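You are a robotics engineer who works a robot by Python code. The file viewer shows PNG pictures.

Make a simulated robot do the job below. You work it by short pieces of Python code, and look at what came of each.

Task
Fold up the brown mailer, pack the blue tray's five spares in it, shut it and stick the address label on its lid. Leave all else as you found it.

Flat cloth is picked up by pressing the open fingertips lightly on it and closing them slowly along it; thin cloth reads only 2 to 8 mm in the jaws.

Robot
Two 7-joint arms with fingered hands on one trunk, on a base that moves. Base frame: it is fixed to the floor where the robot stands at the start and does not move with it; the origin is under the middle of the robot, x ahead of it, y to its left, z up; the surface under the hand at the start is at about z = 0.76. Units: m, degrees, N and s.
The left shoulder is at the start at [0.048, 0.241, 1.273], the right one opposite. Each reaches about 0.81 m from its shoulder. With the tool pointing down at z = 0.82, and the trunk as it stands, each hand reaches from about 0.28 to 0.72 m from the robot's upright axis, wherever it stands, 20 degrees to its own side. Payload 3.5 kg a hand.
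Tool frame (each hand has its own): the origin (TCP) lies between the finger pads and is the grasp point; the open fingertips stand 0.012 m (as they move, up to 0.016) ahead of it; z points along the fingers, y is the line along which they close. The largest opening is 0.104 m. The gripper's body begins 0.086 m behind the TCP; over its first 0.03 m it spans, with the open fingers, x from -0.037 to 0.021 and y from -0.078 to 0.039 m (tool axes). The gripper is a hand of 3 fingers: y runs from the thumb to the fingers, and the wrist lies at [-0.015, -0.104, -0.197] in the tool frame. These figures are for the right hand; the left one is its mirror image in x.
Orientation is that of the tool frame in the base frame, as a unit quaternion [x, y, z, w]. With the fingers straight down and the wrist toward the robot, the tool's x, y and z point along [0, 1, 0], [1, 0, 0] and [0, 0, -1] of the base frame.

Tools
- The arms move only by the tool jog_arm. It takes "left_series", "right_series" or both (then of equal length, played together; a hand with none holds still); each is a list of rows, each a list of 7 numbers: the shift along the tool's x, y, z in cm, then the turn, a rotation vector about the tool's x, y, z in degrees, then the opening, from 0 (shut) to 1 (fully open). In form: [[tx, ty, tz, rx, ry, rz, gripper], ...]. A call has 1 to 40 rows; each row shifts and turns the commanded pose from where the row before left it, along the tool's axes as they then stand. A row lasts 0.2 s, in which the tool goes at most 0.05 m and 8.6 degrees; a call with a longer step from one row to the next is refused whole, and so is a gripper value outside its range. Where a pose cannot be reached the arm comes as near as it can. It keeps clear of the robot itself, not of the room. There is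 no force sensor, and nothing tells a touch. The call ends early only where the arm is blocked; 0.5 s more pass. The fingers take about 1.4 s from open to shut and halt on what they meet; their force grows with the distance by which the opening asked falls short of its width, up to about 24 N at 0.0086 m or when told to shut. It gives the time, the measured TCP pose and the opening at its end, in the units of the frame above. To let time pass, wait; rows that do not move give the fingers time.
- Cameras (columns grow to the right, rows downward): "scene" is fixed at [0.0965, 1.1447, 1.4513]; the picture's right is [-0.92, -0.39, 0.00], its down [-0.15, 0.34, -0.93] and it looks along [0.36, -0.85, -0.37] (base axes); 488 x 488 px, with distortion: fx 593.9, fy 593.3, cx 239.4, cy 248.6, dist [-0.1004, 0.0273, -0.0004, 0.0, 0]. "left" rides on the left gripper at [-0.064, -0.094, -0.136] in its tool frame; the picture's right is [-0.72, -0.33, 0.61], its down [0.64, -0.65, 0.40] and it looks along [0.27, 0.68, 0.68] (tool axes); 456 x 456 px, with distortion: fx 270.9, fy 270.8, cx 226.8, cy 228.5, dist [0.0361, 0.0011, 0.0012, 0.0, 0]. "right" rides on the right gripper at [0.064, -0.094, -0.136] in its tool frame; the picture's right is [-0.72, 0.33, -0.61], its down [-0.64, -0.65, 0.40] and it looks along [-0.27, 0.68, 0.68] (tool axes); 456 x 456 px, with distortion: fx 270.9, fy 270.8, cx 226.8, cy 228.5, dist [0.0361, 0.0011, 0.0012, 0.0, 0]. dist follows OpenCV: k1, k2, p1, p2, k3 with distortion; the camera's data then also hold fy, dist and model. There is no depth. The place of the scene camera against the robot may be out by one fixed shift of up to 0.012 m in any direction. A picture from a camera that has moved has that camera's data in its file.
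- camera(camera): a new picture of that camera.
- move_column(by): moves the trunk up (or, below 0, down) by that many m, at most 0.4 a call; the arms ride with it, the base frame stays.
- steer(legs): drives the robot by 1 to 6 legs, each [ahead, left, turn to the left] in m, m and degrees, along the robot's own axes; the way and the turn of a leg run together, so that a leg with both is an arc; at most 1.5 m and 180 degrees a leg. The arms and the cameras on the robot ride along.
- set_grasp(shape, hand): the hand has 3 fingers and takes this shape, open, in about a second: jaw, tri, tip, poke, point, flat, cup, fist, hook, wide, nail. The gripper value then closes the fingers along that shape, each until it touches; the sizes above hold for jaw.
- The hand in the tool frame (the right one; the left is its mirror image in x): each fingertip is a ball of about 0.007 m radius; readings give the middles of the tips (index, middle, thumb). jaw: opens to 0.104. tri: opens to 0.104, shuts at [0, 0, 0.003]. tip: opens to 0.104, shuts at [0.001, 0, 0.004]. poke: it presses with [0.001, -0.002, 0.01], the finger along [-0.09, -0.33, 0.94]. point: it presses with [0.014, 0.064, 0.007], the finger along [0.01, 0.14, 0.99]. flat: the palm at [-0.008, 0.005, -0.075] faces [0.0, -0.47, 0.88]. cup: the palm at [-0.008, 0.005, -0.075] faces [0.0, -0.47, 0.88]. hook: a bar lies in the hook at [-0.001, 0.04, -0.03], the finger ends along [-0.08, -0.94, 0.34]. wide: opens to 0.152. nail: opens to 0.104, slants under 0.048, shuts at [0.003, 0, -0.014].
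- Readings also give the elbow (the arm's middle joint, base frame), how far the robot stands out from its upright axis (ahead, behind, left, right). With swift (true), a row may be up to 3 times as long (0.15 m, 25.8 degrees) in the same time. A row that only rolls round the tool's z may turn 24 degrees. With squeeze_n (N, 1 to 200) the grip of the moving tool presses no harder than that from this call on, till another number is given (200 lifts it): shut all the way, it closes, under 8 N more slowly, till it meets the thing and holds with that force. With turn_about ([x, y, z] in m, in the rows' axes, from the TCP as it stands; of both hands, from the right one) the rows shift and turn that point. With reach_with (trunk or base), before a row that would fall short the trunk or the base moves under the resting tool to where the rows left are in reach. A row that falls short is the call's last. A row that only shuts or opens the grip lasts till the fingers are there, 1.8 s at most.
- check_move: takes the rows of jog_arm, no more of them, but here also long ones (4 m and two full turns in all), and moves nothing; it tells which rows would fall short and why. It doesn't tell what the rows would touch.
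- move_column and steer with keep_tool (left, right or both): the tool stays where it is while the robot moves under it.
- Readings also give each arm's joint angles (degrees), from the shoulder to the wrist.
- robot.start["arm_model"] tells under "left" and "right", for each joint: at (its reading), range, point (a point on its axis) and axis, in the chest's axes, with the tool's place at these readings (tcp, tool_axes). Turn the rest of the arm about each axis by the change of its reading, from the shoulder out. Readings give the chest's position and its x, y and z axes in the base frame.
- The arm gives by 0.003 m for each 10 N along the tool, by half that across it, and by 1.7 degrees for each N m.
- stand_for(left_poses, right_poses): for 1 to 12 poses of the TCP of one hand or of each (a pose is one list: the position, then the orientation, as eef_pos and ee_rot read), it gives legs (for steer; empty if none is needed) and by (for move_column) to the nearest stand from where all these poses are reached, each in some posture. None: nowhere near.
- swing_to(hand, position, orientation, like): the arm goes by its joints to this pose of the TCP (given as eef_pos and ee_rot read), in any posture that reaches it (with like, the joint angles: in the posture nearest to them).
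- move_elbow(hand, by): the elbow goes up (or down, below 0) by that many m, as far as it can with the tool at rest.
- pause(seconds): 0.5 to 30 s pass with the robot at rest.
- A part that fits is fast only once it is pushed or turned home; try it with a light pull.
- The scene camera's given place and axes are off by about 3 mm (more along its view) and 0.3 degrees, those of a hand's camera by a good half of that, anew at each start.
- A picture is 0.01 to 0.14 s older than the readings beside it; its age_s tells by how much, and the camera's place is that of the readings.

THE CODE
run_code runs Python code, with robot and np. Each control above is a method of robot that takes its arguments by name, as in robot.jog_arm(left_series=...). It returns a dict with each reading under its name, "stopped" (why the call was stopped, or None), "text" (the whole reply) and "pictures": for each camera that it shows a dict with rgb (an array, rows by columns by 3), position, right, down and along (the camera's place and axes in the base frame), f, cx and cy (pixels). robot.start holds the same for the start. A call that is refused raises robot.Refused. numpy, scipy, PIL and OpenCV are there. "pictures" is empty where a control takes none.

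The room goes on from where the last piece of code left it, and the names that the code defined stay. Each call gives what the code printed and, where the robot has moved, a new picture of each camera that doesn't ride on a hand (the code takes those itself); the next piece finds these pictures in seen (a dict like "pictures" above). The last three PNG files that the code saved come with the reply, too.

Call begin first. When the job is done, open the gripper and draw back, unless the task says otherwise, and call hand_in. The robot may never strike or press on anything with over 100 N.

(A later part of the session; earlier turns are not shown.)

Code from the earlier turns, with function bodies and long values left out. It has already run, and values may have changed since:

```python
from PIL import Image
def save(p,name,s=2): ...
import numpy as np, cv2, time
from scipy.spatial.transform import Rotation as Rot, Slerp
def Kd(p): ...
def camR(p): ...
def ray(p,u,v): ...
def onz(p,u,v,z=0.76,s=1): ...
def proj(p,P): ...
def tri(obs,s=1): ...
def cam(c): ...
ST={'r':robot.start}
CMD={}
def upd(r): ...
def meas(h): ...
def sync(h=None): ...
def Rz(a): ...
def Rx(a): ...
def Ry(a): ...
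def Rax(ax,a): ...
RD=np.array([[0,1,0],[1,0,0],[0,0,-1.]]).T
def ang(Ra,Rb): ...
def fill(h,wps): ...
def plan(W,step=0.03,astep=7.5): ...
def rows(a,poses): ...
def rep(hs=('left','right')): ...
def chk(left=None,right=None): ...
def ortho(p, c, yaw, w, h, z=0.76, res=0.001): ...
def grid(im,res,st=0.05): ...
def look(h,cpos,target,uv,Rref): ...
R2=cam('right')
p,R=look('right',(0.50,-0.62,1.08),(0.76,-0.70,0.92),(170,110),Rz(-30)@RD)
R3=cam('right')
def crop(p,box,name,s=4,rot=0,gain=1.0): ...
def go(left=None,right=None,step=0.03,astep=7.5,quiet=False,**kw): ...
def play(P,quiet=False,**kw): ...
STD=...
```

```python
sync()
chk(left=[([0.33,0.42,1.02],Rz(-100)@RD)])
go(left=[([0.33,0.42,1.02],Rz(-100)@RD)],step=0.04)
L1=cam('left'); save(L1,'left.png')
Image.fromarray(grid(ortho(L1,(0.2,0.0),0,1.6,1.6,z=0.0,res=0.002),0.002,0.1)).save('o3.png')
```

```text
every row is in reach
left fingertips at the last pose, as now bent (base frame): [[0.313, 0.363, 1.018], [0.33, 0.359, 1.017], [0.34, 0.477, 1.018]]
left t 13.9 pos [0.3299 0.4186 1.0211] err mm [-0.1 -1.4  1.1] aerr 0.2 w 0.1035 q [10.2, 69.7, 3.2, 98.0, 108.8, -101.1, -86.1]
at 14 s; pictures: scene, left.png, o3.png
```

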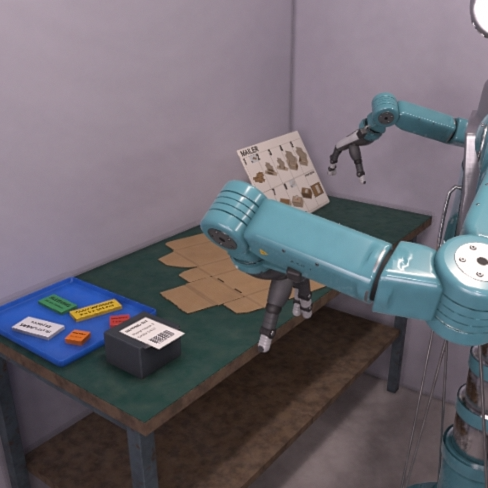

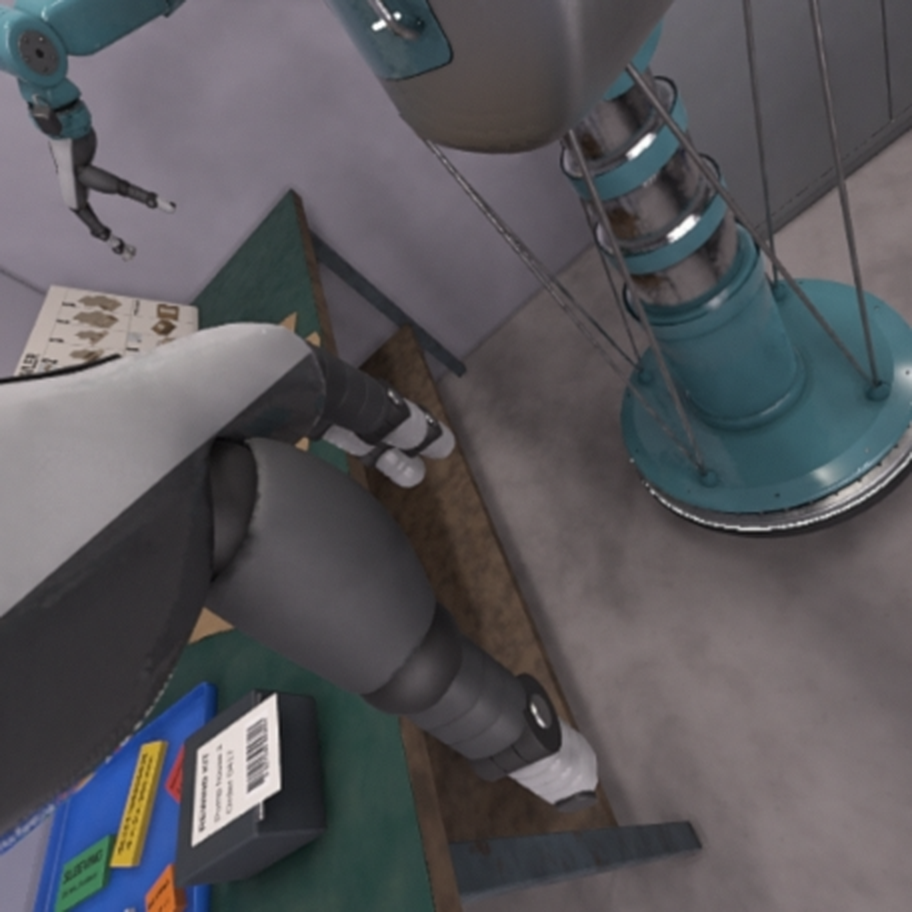

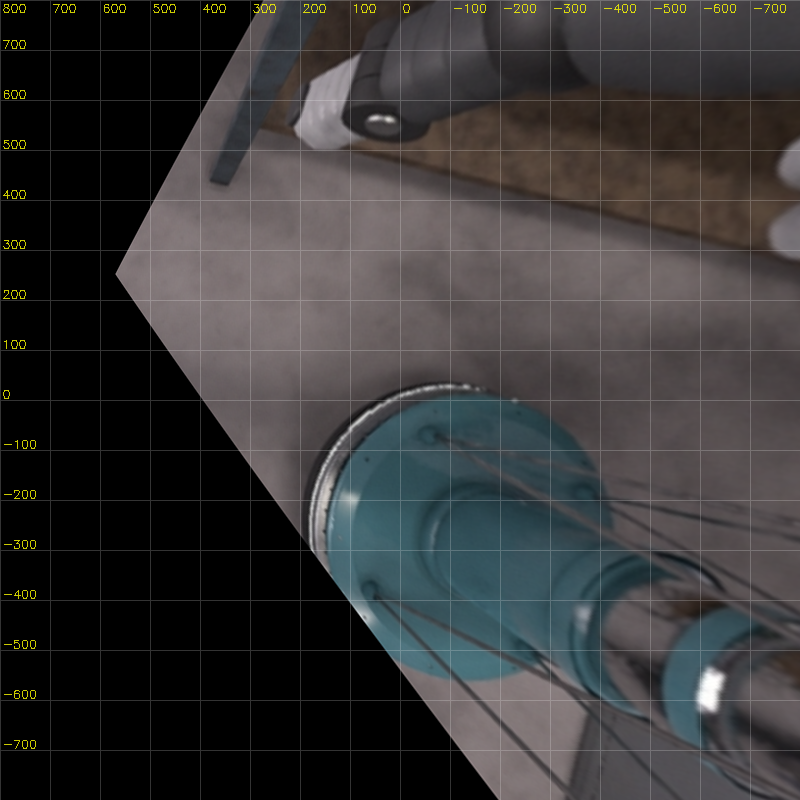

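```python
sync()
go(left=[([0.38,0.28,1.03],RD)],right=[([0.38,-0.28,1.03],RD)],step=0.04)
r=upd(robot.steer(legs=[[0.185,-0.012,0],[0,0,-31.2]])); print(r['text']); sync()
L1=cam('left');R1=cam('right'); save(L1,'left.png');save(R1,'right.png')
```

```text
left t 17.1 pos [0.3814 0.2809 1.03  ] err mm [1.4 0.9 0. ] aerr 0.5 w 0.1035 q [16.8, 57.2, -12.4, 143.2, 41.1, -93.2, 48.5]
right t 17.1 pos [ 0.3802 -0.2772  1.0284] err mm [ 0.2  2.8 -1.6] aerr 0.3 w 0.1036 q [18.1, 59.6, -15.6, 143.4, 40.9, -90.8, 50.8]
time: 20.3
left_eef_pos: [0.656, 0.0314, 1.0293]
left_ee_rot: [0.87, 0.494, -0.003, -0.001]
left_width: 0.1035
left_shape: jaw
left_fingertips: [[-0.0068, 0.0576, 0.0026], [0.0099, 0.0598, 0.004], [0.0, -0.059, 0.0022]]
left_joint angles: [16.7, 57.2, -12.3, 143.0, 41.2, -93.0, 48.2]
left_elbow: [0.5339, 0.3504, 1.1114]
right_eef_pos: [0.3659, -0.4462, 1.0278]
right_ee_rot: [0.871, 0.491, 0.0, -0.001]
right_width: 0.1036
right_shape: jaw
right_fingertips: [[0.0063, 0.0583, 0.0037], [-0.011, 0.0584, 0.004], [0.0003, -0.0586, 0.0022]]
right_joint angles: [18.5, 59.5, -15.8, 143.3, 41.1, -91.2, 50.8]
right_elbow: [0.0246, -0.4971, 1.1204]
trunk travel left (down, up): [-0.368, 0.386]
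robot x, y, heading: [0.1823, -0.0115, -31.3]
stands out: [0.457, 0.24, 0.567, 0.571]
chest position: [0.2083, -0.026, 1.2735]
chest axes: [[0.8526, -0.5165, -0.0798], [0.5181, 0.8553, -0.0002], [0.0683, -0.0412, 0.9968]]
at 20 s; pictures: scene, left.png, right.png
```

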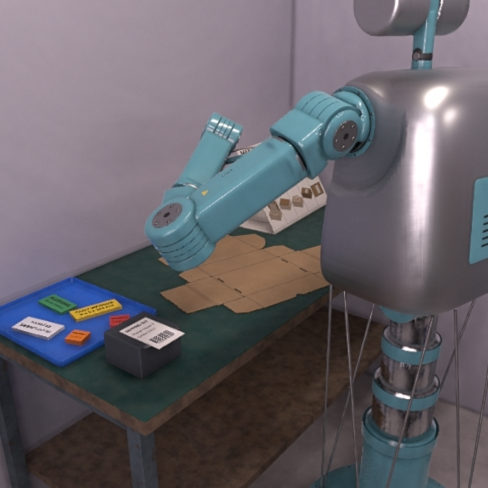

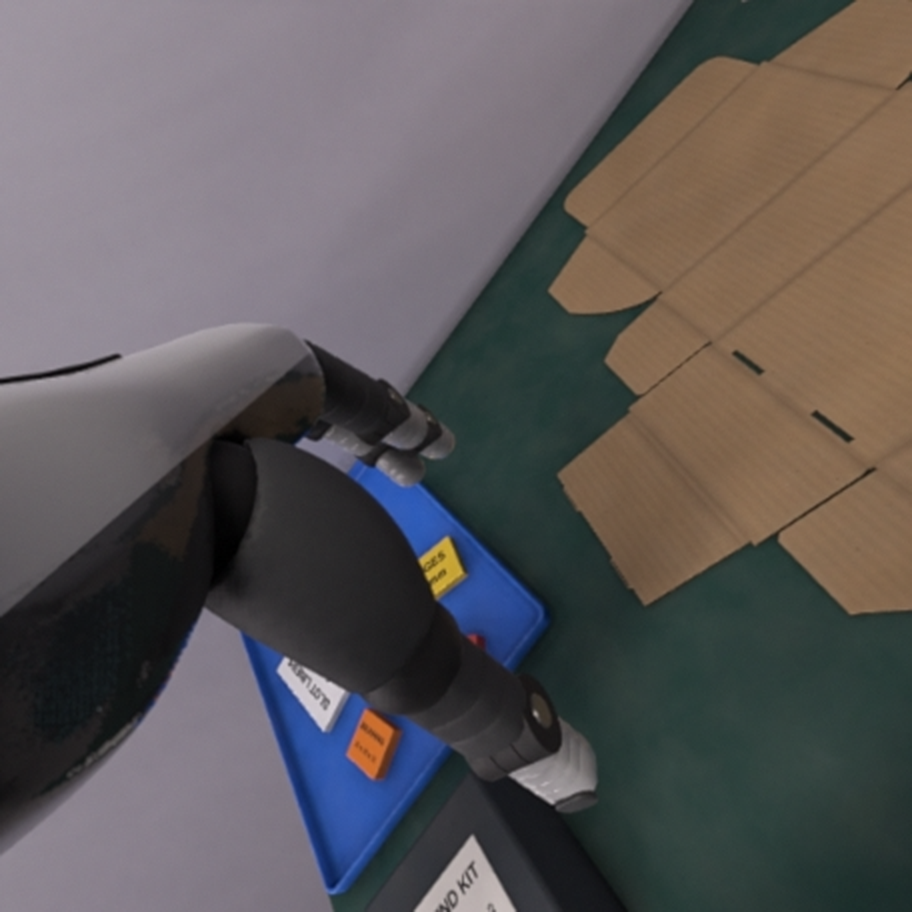

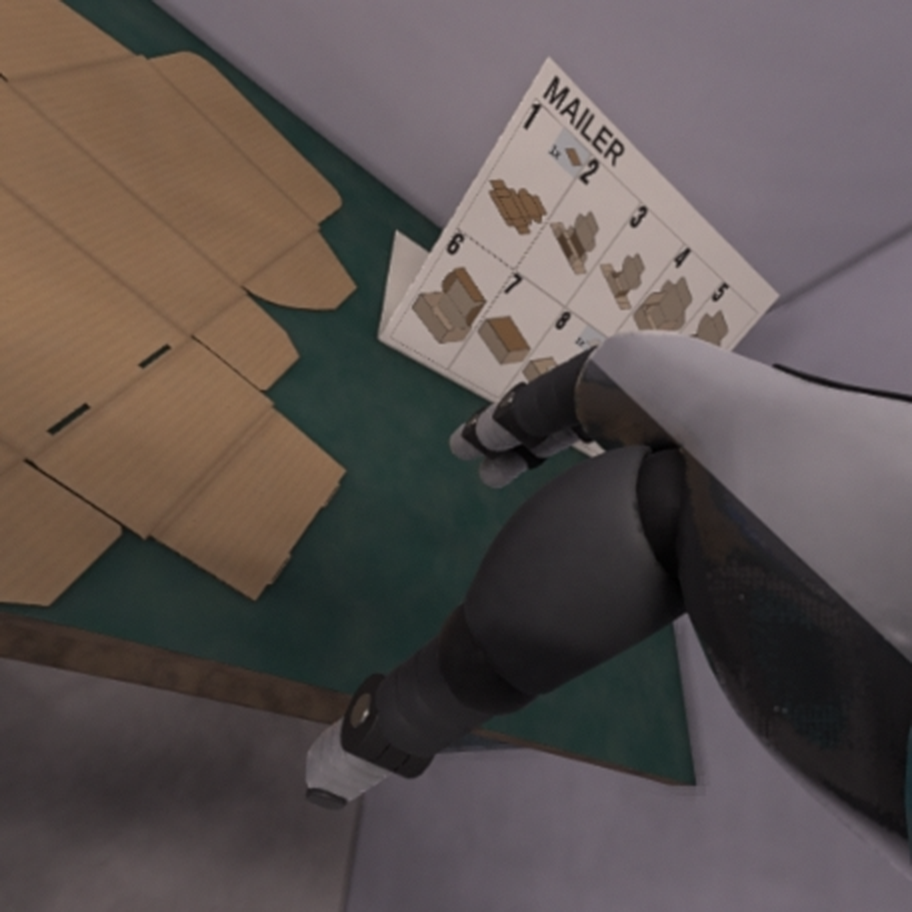

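```python
WO=np.array([0.6245,-0.2735,0.76]); WR=Rz(-31.3)
def toW(P): return (np.array(P,float)-WO)@WR
def toB(P): return np.array(P,float)@WR.T+WO
def camW(p):
    q=dict(p); q['position']=toW(p['position'])
    for k in ('right','down','along'): q[k]=np.array(p[k])@WR
    return q
def cam(c):
    r=robot.camera(camera=c); return camW(r['pictures'][c])
def meas(h):
    r=ST['r']; return toW(r[h+'_eef_pos']),WR.T@Rot.from_quat(r[h+'_ee_rot']).as_matrix()
def tips(h):
    p,R=meas(h); return np.array(ST['r'][h+'_fingertips'])@R.T+p
sync(); rep()
L1=cam('left');R1=cam('right');S1=cam('scene')
a=ortho(L1,(0.1,0),0,0.7,0.65,z=0.002,res=0.0006);b=ortho(R1,(0.1,0),0,0.7,0.65,z=0.002,res=0.0006)
m=a.copy();m[:,a.shape[1]//2:]=b[:,a.shape[1]//2:]
Image.fromarray(grid(m,0.0006)).save('o1.png')
crop(L1,(260,160,456,330),'c2.png',6)
crop(R1,(0,150,196,320),'c3.png',6)
```

```text
left t 20.3 pos [-0.1315  0.2769  0.2693] err mm [0. 0. 0.] aerr 0.0 w 0.1035 q [16.7, 57.2, -12.3, 143.0, 41.2, -93.0, 48.2]
right t 20.3 pos [-0.1312 -0.2819  0.2678] err mm [0. 0. 0.] aerr 0.0 w 0.1036 q [18.5, 59.5, -15.8, 143.3, 41.1, -91.2, 50.8]
at 20 s; pictures: o1.png, c2.png, c3.png
```

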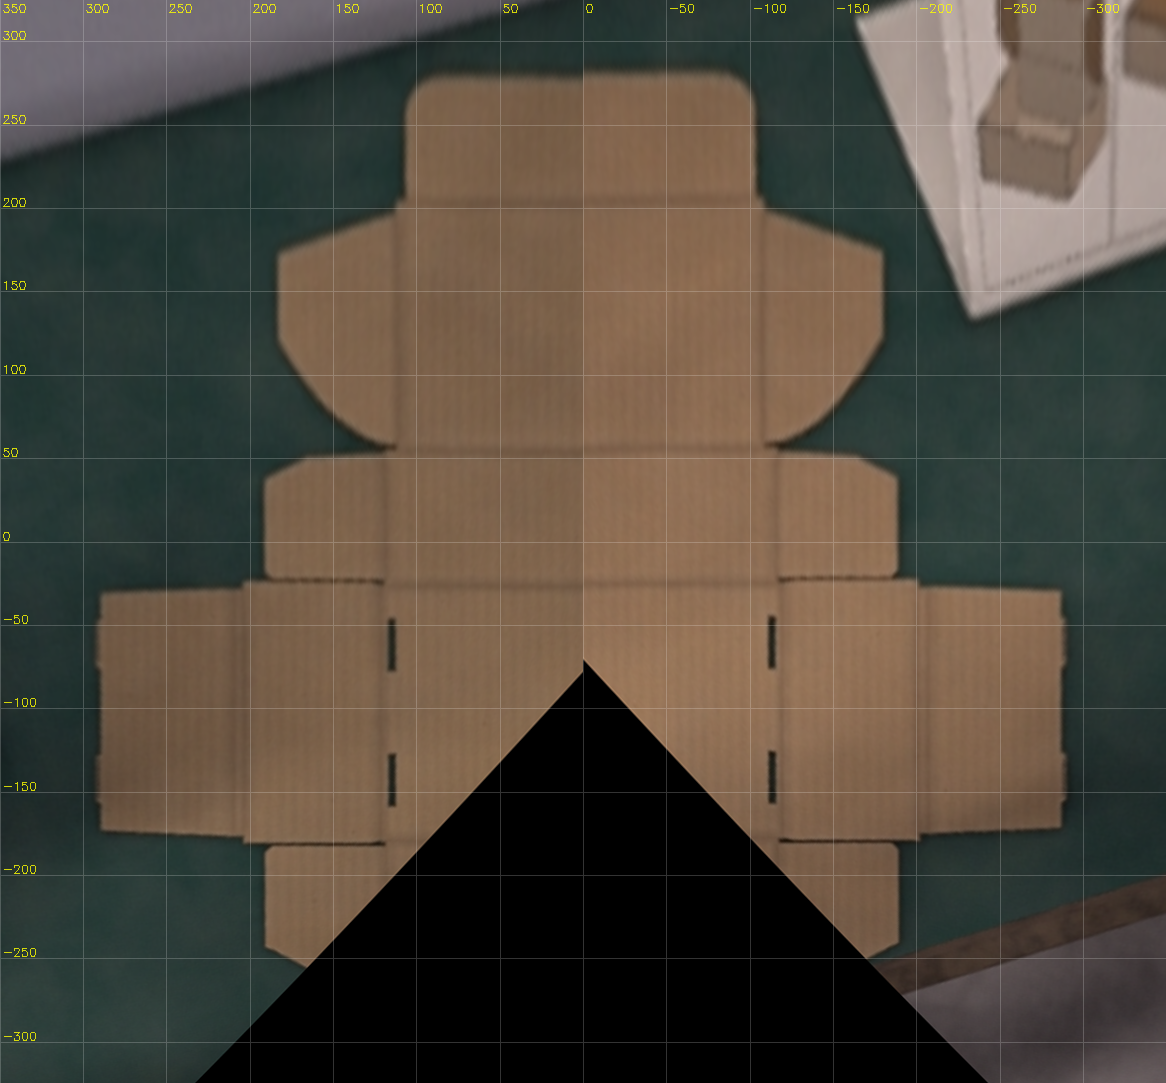

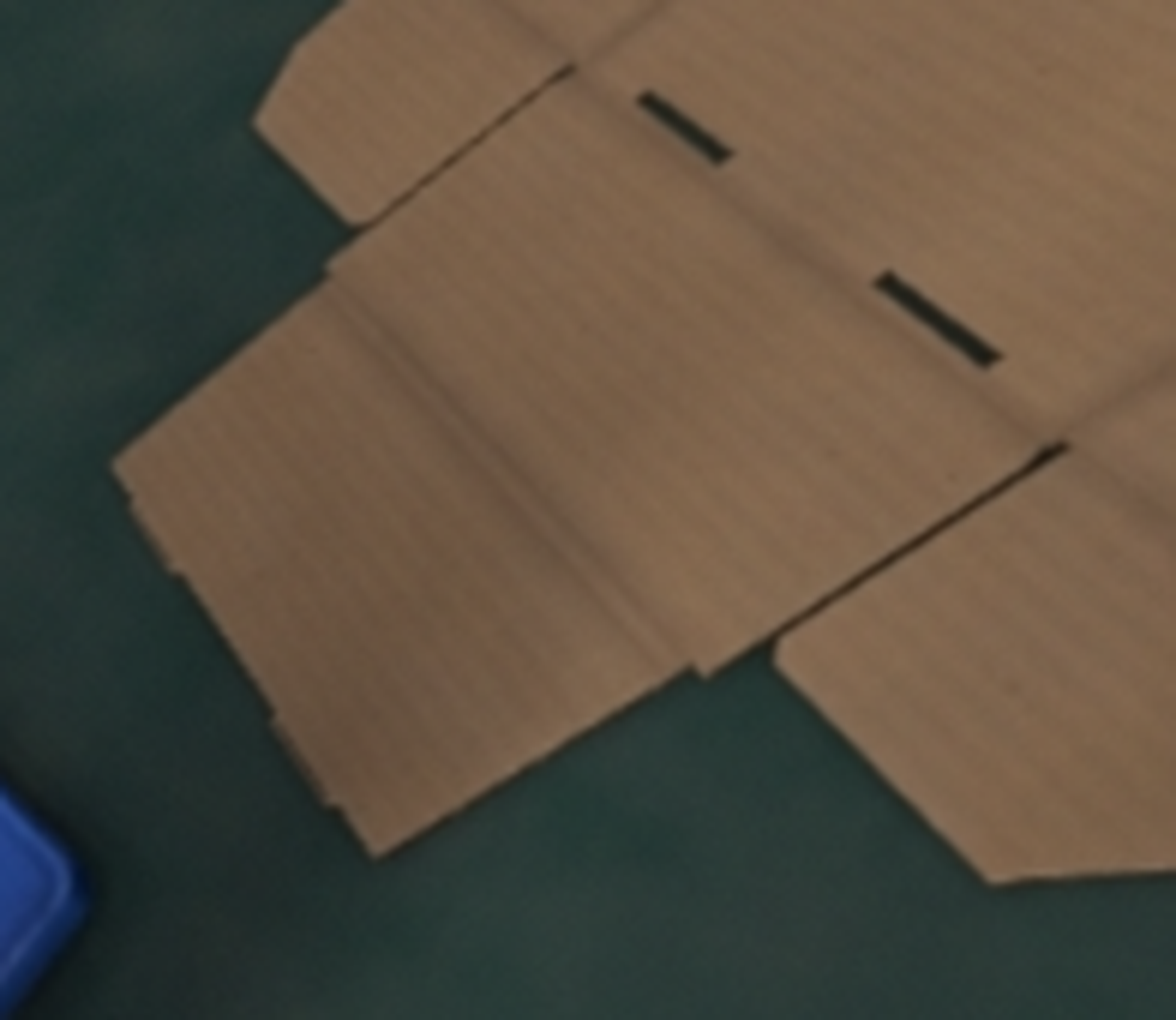

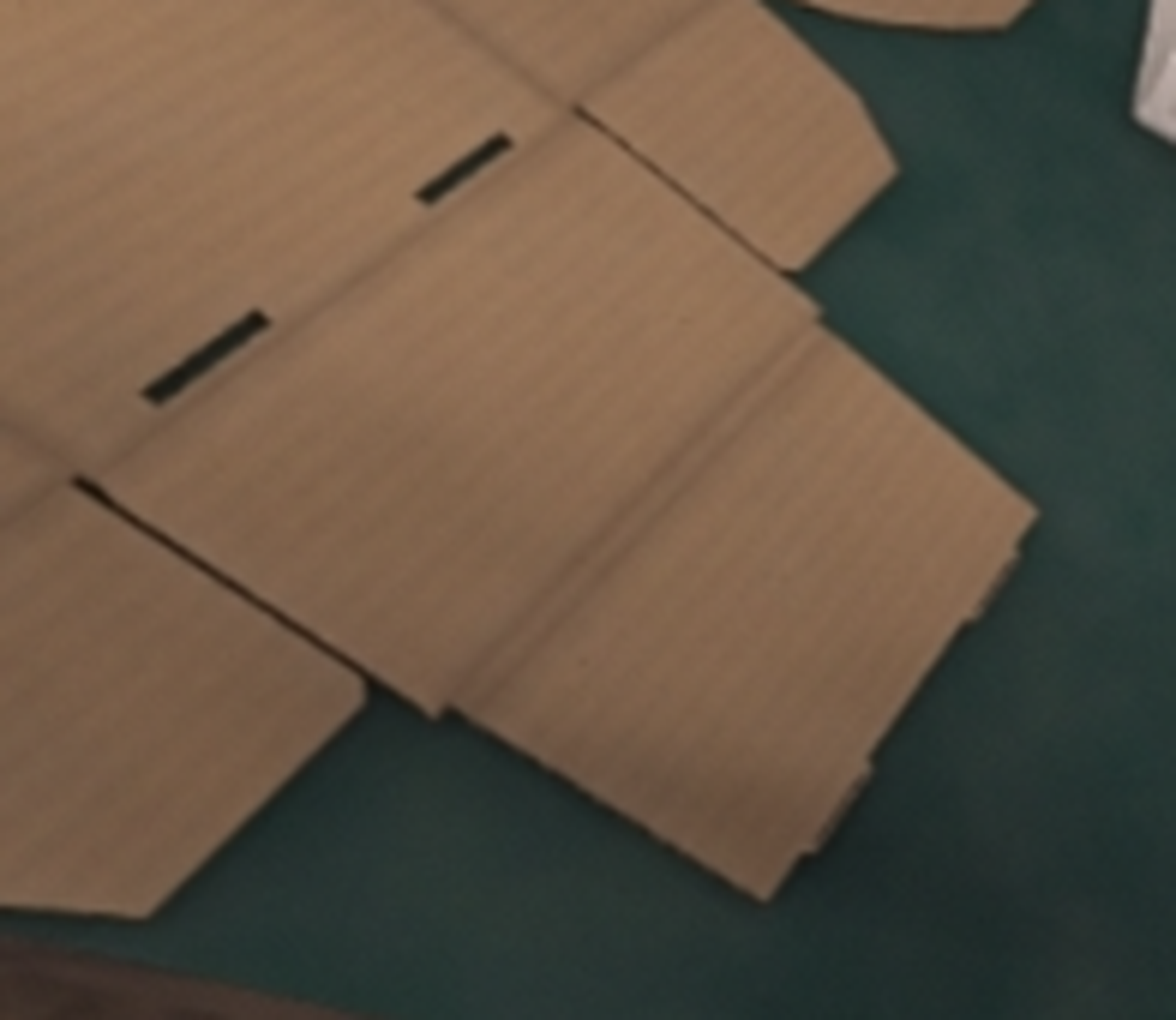

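```python
upd(robot.move_column(by=-0.05)); sync(); rep()
p,R=look('left',(-0.08,0.17,0.27),(-0.03,-0.08,0.17),(300,130),Rz(-60)@RD)
print(p,R)
chk(left=[(p,R)],right=[([-0.03,-0.08,0.12],RD)])
go(left=[(p,R)],right=[([-0.03,-0.08,0.12],RD)])
L2=cam('left');save(L2,'left.png')
```

```text
left t 21.5 pos [-0.129   0.2753  0.2142] err mm [0. 0. 0.] aerr 0.0 w 0.1035 q [16.5, 58.0, -11.8, 143.7, 41.5, -92.4, 48.8]
right t 21.5 pos [-0.1292 -0.282   0.2101] err mm [0. 0. 0.] aerr 0.0 w 0.1036 q [17.4, 59.2, -14.5, 143.8, 40.7, -91.1, 50.5]
[0.0192 0.0698 0.1617] [[ 0.9123  0.4095  0.0079]
 [ 0.3909 -0.8649 -0.3147]
 [-0.1221  0.2902 -0.9492]]
every row is in reach
left fingertips at the last pose, as now bent (base frame): [[0.666, -0.278, 0.935], [0.682, -0.281, 0.932], [0.684, -0.167, 0.901]]
right fingertips at the last pose, as now bent (base frame): [[0.61, -0.352, 0.876], [0.602, -0.367, 0.875], [0.507, -0.296, 0.877]]
left t 24.3 pos [0.0202 0.0694 0.1586] err mm [ 1.  -0.4 -3.1] aerr 0.3 w 0.1035 q [46.5, 26.1, -36.4, 85.4, 78.8, -64.2, -36.1]
right t 24.3 pos [-0.0307 -0.0801  0.1183] err mm [-0.7 -0.1 -1.7] aerr 0.6 w 0.1036 q [39.6, 17.7, -51.2, 109.7, 8.1, -93.8, 53.4]
at 24 s; pictures: scene, left.png
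```

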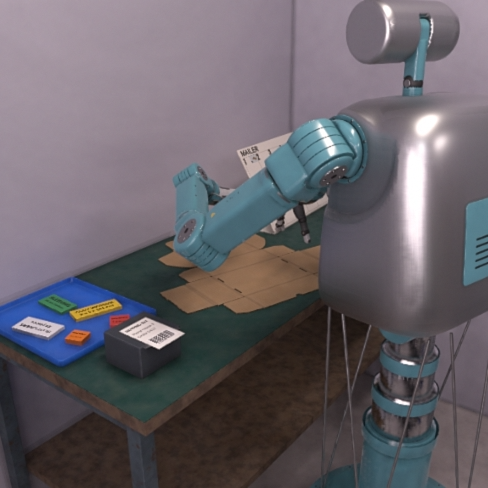

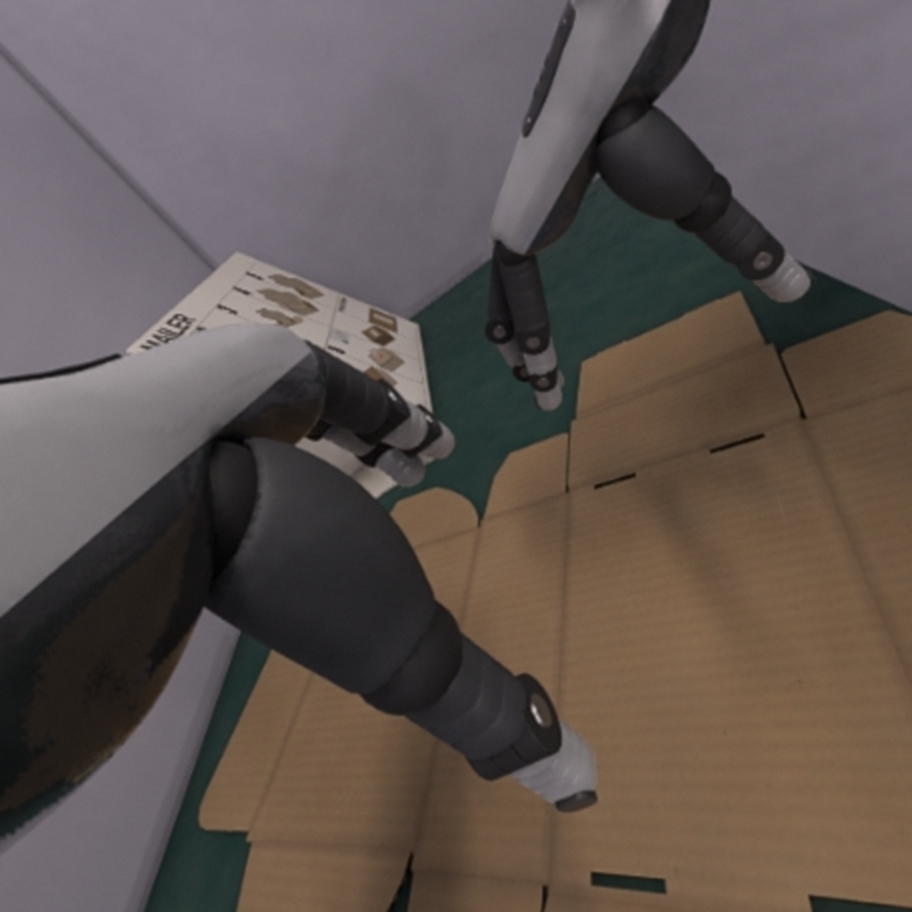

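```python
def plane(p,O,ex,ey,w,h,res):
    W=int(w/res);H=int(h/res)
    uu,vv=np.meshgrid(np.arange(W),np.arange(H))
    P=(np.array(O)+((uu-W/2)*res)[...,None]*np.array(ex)+(-(vv-H/2)*res)[...,None]*np.array(ey)).reshape(-1,3)
    C=(P-np.array(p['position']))@camR(p).T
    K,d=Kd(p); x=C[:,0]/C[:,2];y=C[:,1]/C[:,2];r2=x*x+y*y
    k=1+d[0]*r2+d[1]*r2*r2
    xd=x*k+2*d[2]*x*y+d[3]*(r2+2*x*x); yd=y*k+d[2]*(r2+2*y*y)+2*d[3]*x*y
    u=K[0,0]*xd+K[0,2];v=K[1,1]*yd+K[1,2]
    u[C[:,2]<0.01]=-10
    return cv2.remap(np.asarray(p['rgb']).astype(np.uint8),u.reshape(H,W).astype(np.float32),v.reshape(H,W).astype(np.float32),cv2.INTER_CUBIC)
def shape(h,s):
    upd(robot.set_grasp(shape=s,hand=h)); CMD[h][2]=1.0
def grip(h,g,**kw):
    return go(**{h:[(None,None,g)]},quiet=True,**kw)
def prof(label):
    L=cam('left'); p,R=meas('right')
    im=plane(L,p+R@np.array([0,0,-0.05]),-R[:,1],-R[:,2],0.2,0.2,0.0005)
    im=np.clip(im*1.5,0,255).astype(np.uint8)
    im=grid(im,0.0005,0.025); cv2.putText(im,label,(60,390),0,0.6,(255,255,0),2)
    print(label,ST['r']['right_width'],ST['r']['right_fingertips'])
    return im
ims=[]
for s,gs in (('jaw',[1,0.4,0]),('nail',[0.7,0.45,0.3,0.15,0]),('poke',[1]),('point',[1]),('flat',[1]),('hook',[1])):
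    shape('right',s)
    for g in gs:
        if g!=1: grip('right',g)
        ims.append(prof('%s %.2f'%(s,g)))
Image.fromarray(np.vstack([np.hstack(ims[i:i+3]) for i in (0,3)])).save('o1.png')
Image.fromarray(np.vstack([np.hstack(ims[i:i+3]) for i in (6,9)])).save('o2.png')
```

```text
jaw 1.00 0.1036 [[0.0063, 0.0583, 0.0037], [-0.011, 0.0584, 0.004], [0.0003, -0.0586, 0.0022]]
jaw 0.40 0.0413 [[0.006, 0.0278, 0.004], [-0.0109, 0.0279, 0.0042], [0.0002, -0.0281, 0.0031]]
jaw 0.00 0.0 [[0.0063, 0.0041, 0.004], [-0.0109, 0.0024, 0.0039], [0.0004, -0.0041, 0.0024]]
nail 0.70 0.0717 [[0.0002, 0.0428, 0.0041], [-0.0093, -0.0038, -0.0463], [-0.0003, -0.0442, 0.0027]]
nail 0.45 0.0468 [[0.0013, 0.0311, -0.0135], [-0.0093, -0.0038, -0.0463], [0.001, -0.0318, -0.015]]
nail 0.30 0.0315 [[0.0024, 0.0236, -0.0148], [-0.0093, -0.0038, -0.0463], [0.0007, -0.024, -0.0152]]
nail 0.15 0.0148 [[0.0027, 0.0137, -0.014], [-0.0087, -0.0036, -0.0473], [0.0023, -0.0154, -0.0145]]
nail 0.00 0.0 [[0.0035, 0.004, -0.0129], [-0.009, -0.004, -0.0481], [0.0014, -0.0066, -0.0149]]
poke 1.00 0.0 [[0.0015, 0.007, 0.0054], [-0.0095, -0.0037, -0.043], [0.0101, 0.0006, -0.0388]]
point 1.00 0.0 [[0.0144, 0.0631, 0.0009], [-0.0097, -0.0077, -0.0516], [0.0184, 0.0349, -0.0284]]
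flat 1.00 0.0 [[0.0114, 0.0941, -0.0208], [-0.011, 0.1022, -0.0145], [0.0398, 0.0571, -0.0476]]
hook 1.00 0.0401 [[0.0078, 0.0339, -0.0155], [-0.0097, 0.0389, -0.0092], [0.0484, 0.0489, -0.0418]]
at 42 s; pictures: scene, o1.png, o2.png
```

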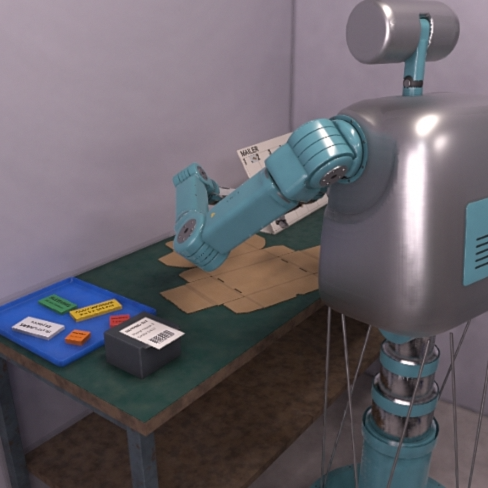

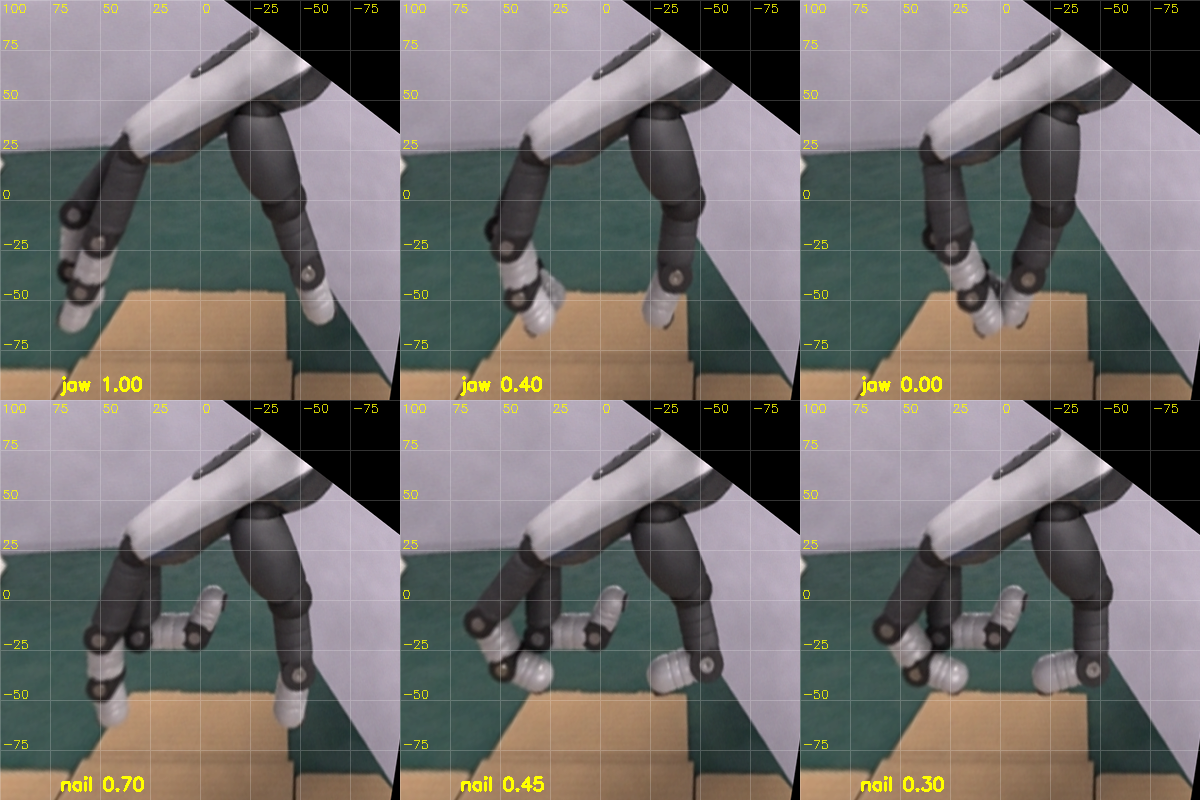

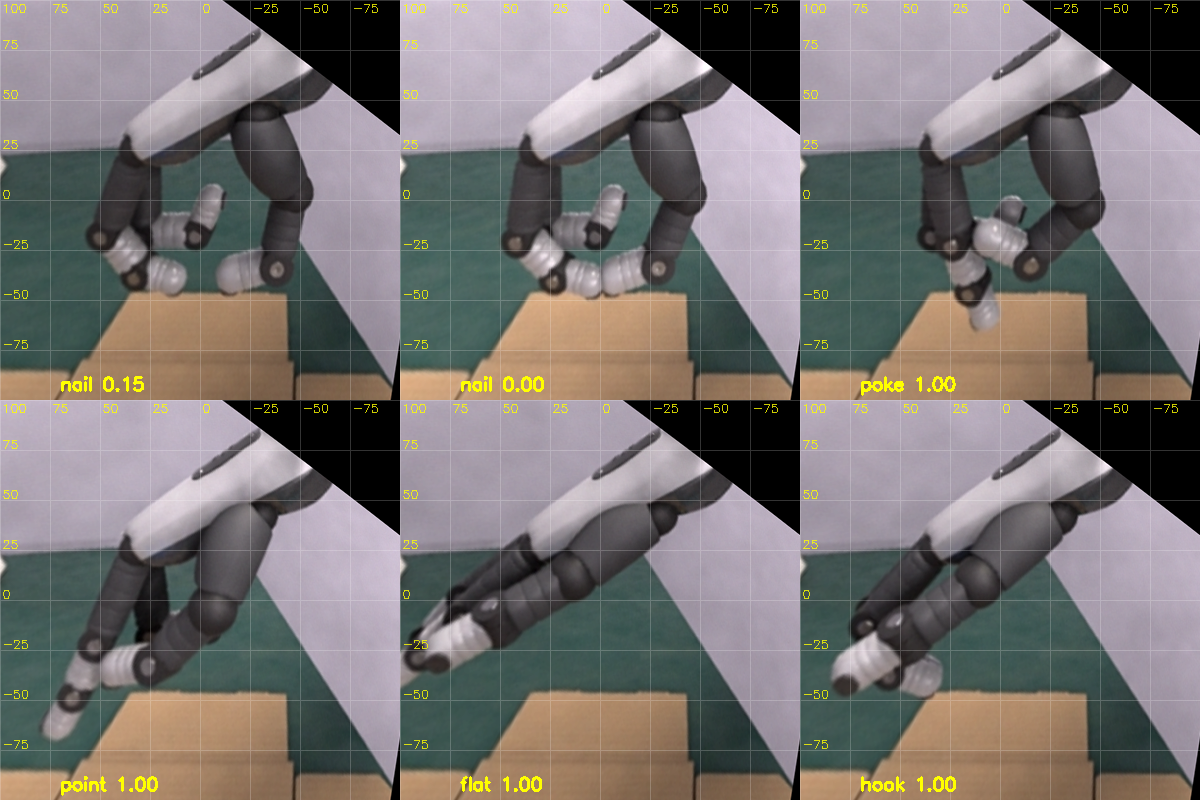

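```python
shape('right','nail'); grip('right',0.45); sync()
RL=Rz(-70)@RD
chk(left=[([0.02,0.07,0.05],RL,0.5)],right=[([-0.14,-0.07,0.06],RD)])
go(left=[([0.02,0.07,0.05],RL,0.5)],right=[([-0.14,-0.07,0.06],RD)])
def fix(h,n=2):
    # in free air: bring the measured pose onto the wanted one
    tgt=list(CMD[h])
    for i in range(n):
        upd(robot.pause(seconds=0.5)); p,R=meas(h)
        if np.linalg.norm(p-tgt[0])<0.0004 and ang(R,tgt[1])<0.2: break
        sync(h); go(**{h:[tgt]},quiet=True)
    CMD[h]=tgt
fix('left');fix('right');rep()
def feel(h,dz=0.001,n=20,thr=0.0015,d=(0,0,-1)):
    d=np.array(d,float); t0=tips(h); c0=CMD[h][0].copy()
    for i in range(n):
        go(**{h:[(CMD[h][0]+d*dz,)]},quiet=True); upd(robot.pause(seconds=0.5))
        p,R=meas(h); t=tips(h); lag=(CMD[h][0]-c0)@d-(t-t0)@d
        print('cmd',np.round(CMD[h][0]*1000,1),'tipz',np.round(t[:,2]*1000,1),'lag',np.round(lag*1000,1))
        if lag.max()>thr: break
go(left=[([0.02,0.07,0.019],)]);fix('left')
feel('left',n=12,thr=0.002)
```

```text
every row is in reach
left fingertips at the last pose, as now bent (base frame): [[0.661, -0.278, 0.808], [0.677, -0.282, 0.807], [0.689, -0.164, 0.809]]
right fingertips at the last pose, as now bent (base frame): [[0.496, -0.277, 0.833], [0.461, -0.268, 0.865], [0.442, -0.245, 0.832]]
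left t 46.5 pos [0.0175 0.0729 0.0517] err mm [-2.5  2.9  1.7] aerr 0.2 w 0.0535 q [48.0, 20.1, -47.6, 73.5, 64.7, -63.1, -40.4]
right t 46.5 pos [-0.1393 -0.0719  0.0603] err mm [ 0.7 -1.9  0.3] aerr 0.6 w 0.047 q [23.4, 22.1, -60.3, 122.1, -7.3, -93.0, 61.8]
left t 51.0 pos [0.0199 0.0695 0.0504] err mm [-0.1 -0.5  0.4] aerr 0.3 w 0.0515 q [48.4, 19.2, -47.6, 72.2, 64.6, -62.8, -40.8]
right t 51.0 pos [-0.1407 -0.0686  0.0613] err mm [-0.7  1.4  1.3] aerr 0.3 w 0.047 q [24.3, 21.8, -61.2, 122.0, -7.1, -94.2, 62.8]
left t 52.0 pos [0.0216 0.0693 0.0191] err mm [ 1.6 -0.7  0.1] aerr 0.3 w 0.0515 q [47.3, 17.1, -47.8, 65.9, 65.2, -59.3, -45.8]
cmd [20. 70. 18.] tipz [12.3 12.4 12.8] lag [-1.2 -1.2 -1.2]
cmd [20. 70. 17.] tipz [11.6 11.7 12.1] lag [-0.9 -0.9 -0.9]
cmd [20. 70. 16.] tipz [11.4 11.5 11.9] lag [-0.1 -0.1 -0.1]
cmd [20. 70. 15.] tipz [10.2 11.1 11.5] lag [-0.3  0.5  0.5]
cmd [20. 70. 14.] tipz [10.4 11.4 10.9] lag [1.  1.7 0.9]
cmd [20. 70. 13.] tipz [ 9.   9.9 11.3] lag [0.5 1.3 2.3]
at 60 s; pictures: scene
```

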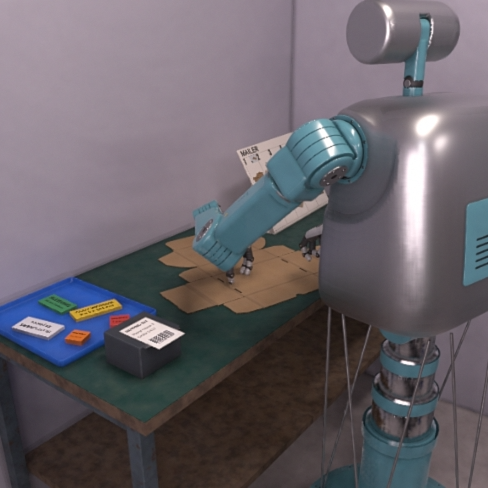

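```python
feel('left',n=4,thr=0.02)
rep(); print(ST['r']['left_fingertips'])
L2=cam('left');save(L2,'left.png');R2=cam('right');save(R2,'right.png')
```

```text
cmd [20. 70. 12.] tipz [ 9.2 10.1  9.2] lag [ 1.2  1.2 -1.1]
cmd [20. 70. 11.] tipz [ 8.9  9.9 10.5] lag [1.9 2.  1.2]
cmd [20. 70. 10.] tipz [11.3 10.9 11.9] lag [5.3 4.  3.6]
cmd [20. 70.  9.] tipz [10.7 11.7 10.6] lag [5.8 5.8 3.3]
left t 63.8 pos [0.0194 0.0708 0.0144] err mm [-0.6  0.8  5.4] aerr 0.6 w 0.0525 q [46.8, 17.0, -47.8, 65.4, 65.7, -59.0, -47.0]
right t 63.8 pos [-0.1412 -0.0705  0.0616] err mm [-1.2 -0.5  1.6] aerr 0.3 w 0.047 q [24.2, 21.9, -61.1, 122.0, -7.0, -94.1, 62.8]
[[-0.0061, 0.0327, 0.0039], [0.0111, 0.0326, 0.0029], [-0.0006, -0.0348, 0.0036]]
at 64 s; pictures: scene, left.png, right.png
```

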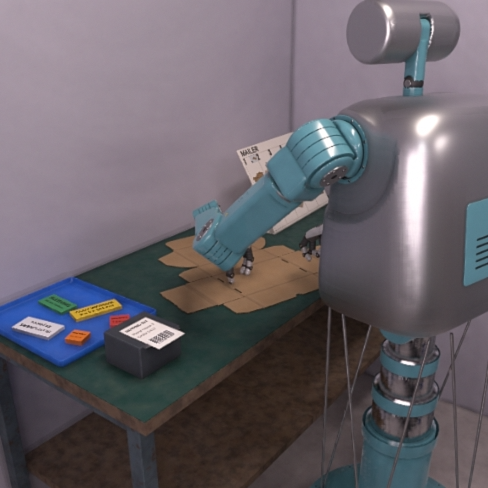

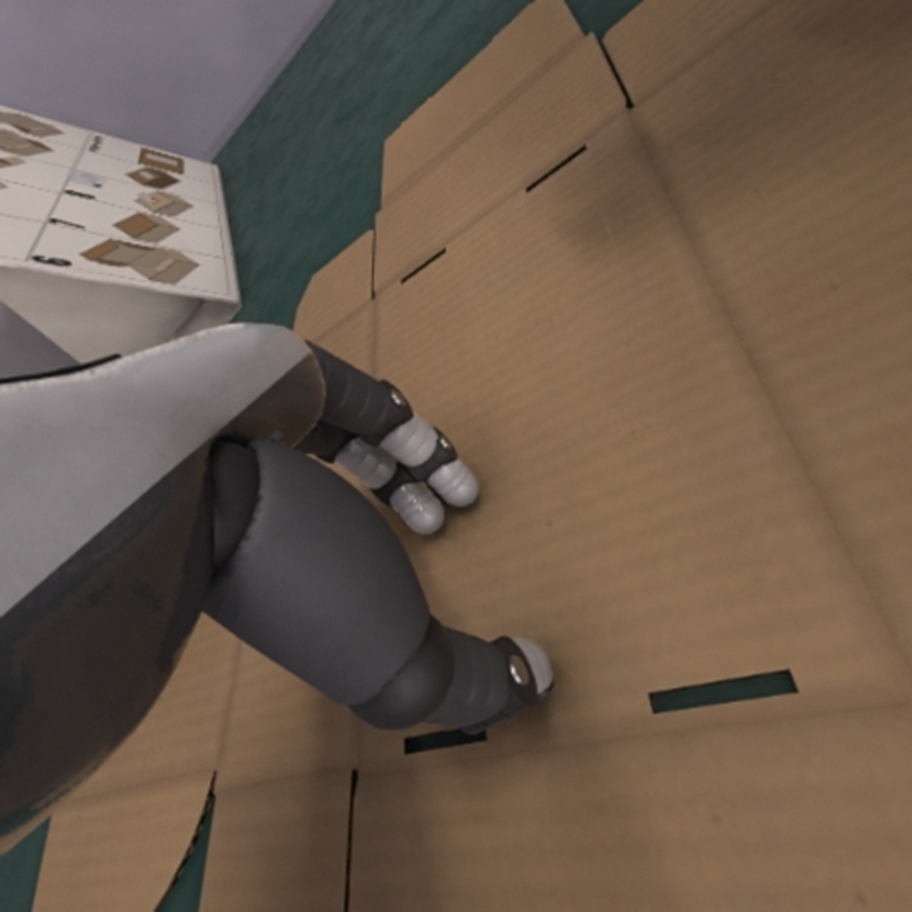

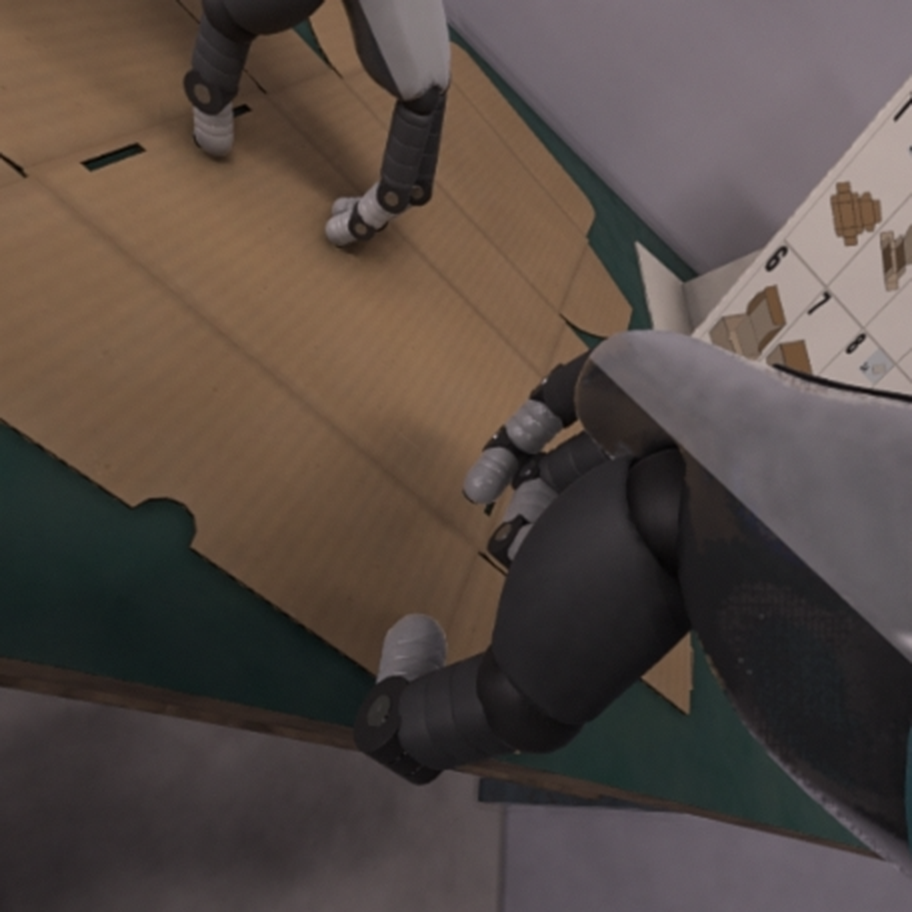

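```python
for uv in [(20,432),(130,505),(193,548),(365,668)]: print(onz(R2,*uv,z=0.003,s=2))
for uv in [(20,660),(340,727)]: print('table',onz(R2,*uv,z=0.0,s=2))
for uv in [(100,232),(400,475)]: print('crease',onz(R2,*uv,z=0.003,s=2))
REC={'left':[],'right':[]}
_sync=sync
def sync(h=None):
    for k in ([h] if h else ['left','right']):
        p,R=meas(k); CMD[k]=[p,R,CMD[k][2]]; REC[k]=[]
def rec(h):
    p,R=meas(h); REC[h].append([CMD[h][0].copy(),CMD[h][1].copy(),p,R])
def cal(h,v=True):
    A=REC[h][-12:]
    dR=Rot.from_rotvec(np.mean([Rot.from_matrix(a[3]@a[1].T).as_rotvec() for a in A],0)).as_matrix()
    t=np.mean([a[2]-dR@a[0] for a in A],0)
    old=CMD[h][0]
    for a in REC[h]: a[0]=dR@a[0]+t;a[1]=dR@a[1]
    CMD[h]=[dR@CMD[h][0]+t,dR@CMD[h][1],CMD[h][2]]
    if v: print('cal',h,len(A),np.round((CMD[h][0]-old)*1000,1),round(ang(np.eye(3),dR),2))
def fine(h,p,R,g=None,n=4,frm=(0,0,0.012),**kw):
    # free-air approach with averaging of the readings
    p=np.array(p,float); frm=np.array(frm,float)
    for i in range(n):
        if not go(**{h:[(p+frm*(1-i/n),R,g)]},quiet=True,**kw): return False
        upd(robot.pause(seconds=0.5)); rec(h)
    cal(h); return go(**{h:[(p,R,g)]},quiet=True,**kw)
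TH=np.array([0.001,-0.0318,-0.015]); IX=np.array([0.0013,0.0311,-0.0135])
Rn=Ry(-4)@RD
fine('right',np.array([-0.172,-0.055,0.014])-Rn@TH,Rn)
print(tips('right'))
feel('right',dz=0.002,n=6,thr=0.003)
R2=cam('right');save(R2,'right.png')
```

```text
[-0.1565  0.049   0.003 ]
[-0.1561  0.0119  0.003 ]
[-0.156 -0.012  0.003]
[-0.1559 -0.0889  0.003 ]
table [-0.2054  0.0028  0.    ]
table [-0.1767 -0.0913  0.    ]
crease [-0.076   0.0907  0.003 ]
crease [-0.0722 -0.0623  0.003 ]
cal right 4 [-0.7 -0.   0.2] 0.44
[[-0.1087 -0.0542  0.0196]
 [-0.1448 -0.0649  0.0491]
 [-0.1698 -0.0546  0.0135]]
cmd [-139.2  -56.    -0.7] tipz [16.  45.5  9.9] lag [-1.6 -1.6 -1.6]
cmd [-139.2  -56.    -2.7] tipz [13.9 43.4  7.8] lag [-1.7 -1.7 -1.7]
cmd [-139.2  -56.    -4.7] tipz [12.7 42.2  6.6] lag [-0.9 -0.9 -0.9]
cmd [-139.2  -56.    -6.7] tipz [12.9 42.5  8.7] lag [1.3 1.4 3.3]
at 75 s; pictures: scene, right.png
```

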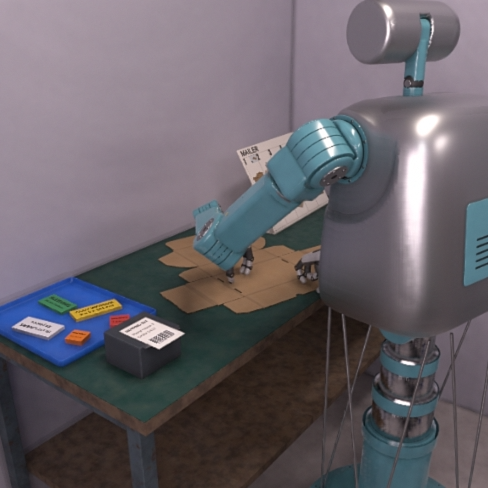

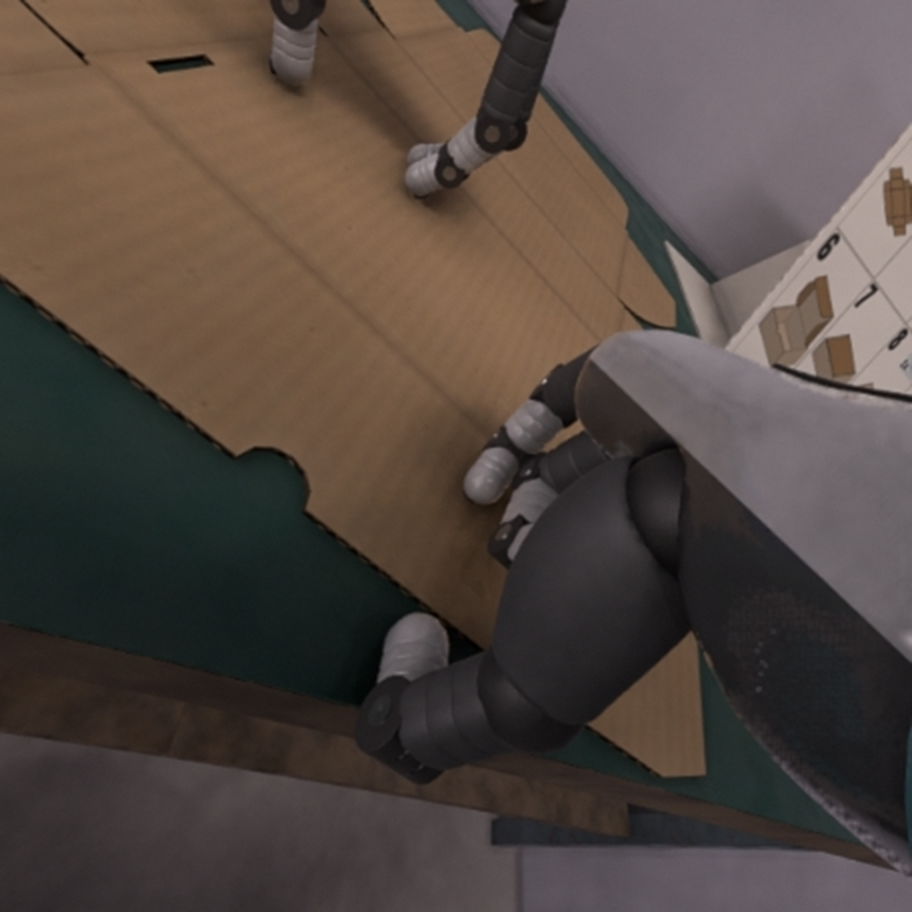

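```python
ims=[]
for i in range(4):
    go(right=[(CMD['right'][0]+[0.005,0,0],)],step=0.0025,quiet=True); upd(robot.pause(seconds=0.5))
    print(np.round(tips('right')*1000,1).tolist(),ST['r']['right_fingertips'][2])
    R2=cam('right'); ims.append(np.array(Image.fromarray(R2['rgb']).crop((100,200,300,400)).resize((500,500),Image.LANCZOS)))
Image.fromarray(np.vstack([np.hstack(ims[:2]),np.hstack(ims[2:])])).save('o1.png')
```

```text
[[-104.0, -53.4, 12.1], [-139.9, -64.3, 41.7], [-165.6, -54.2, 7.9]] [0.0011, -0.0311, -0.0148]
[[-98.2, -53.7, 12.6], [-134.1, -64.9, 42.1], [-159.7, -54.5, 7.4]] [0.0012, -0.031, -0.0137]
[[-97.9, -53.5, 12.4], [-133.7, -64.7, 42.0], [-161.2, -54.9, 8.2]] [0.0006, -0.0327, -0.0146]
[[-92.9, -53.1, 12.2], [-128.7, -64.3, 41.8], [-153.6, -54.6, 6.8]] [0.0006, -0.0303, -0.0134]
at 80 s; pictures: scene, o1.png
```

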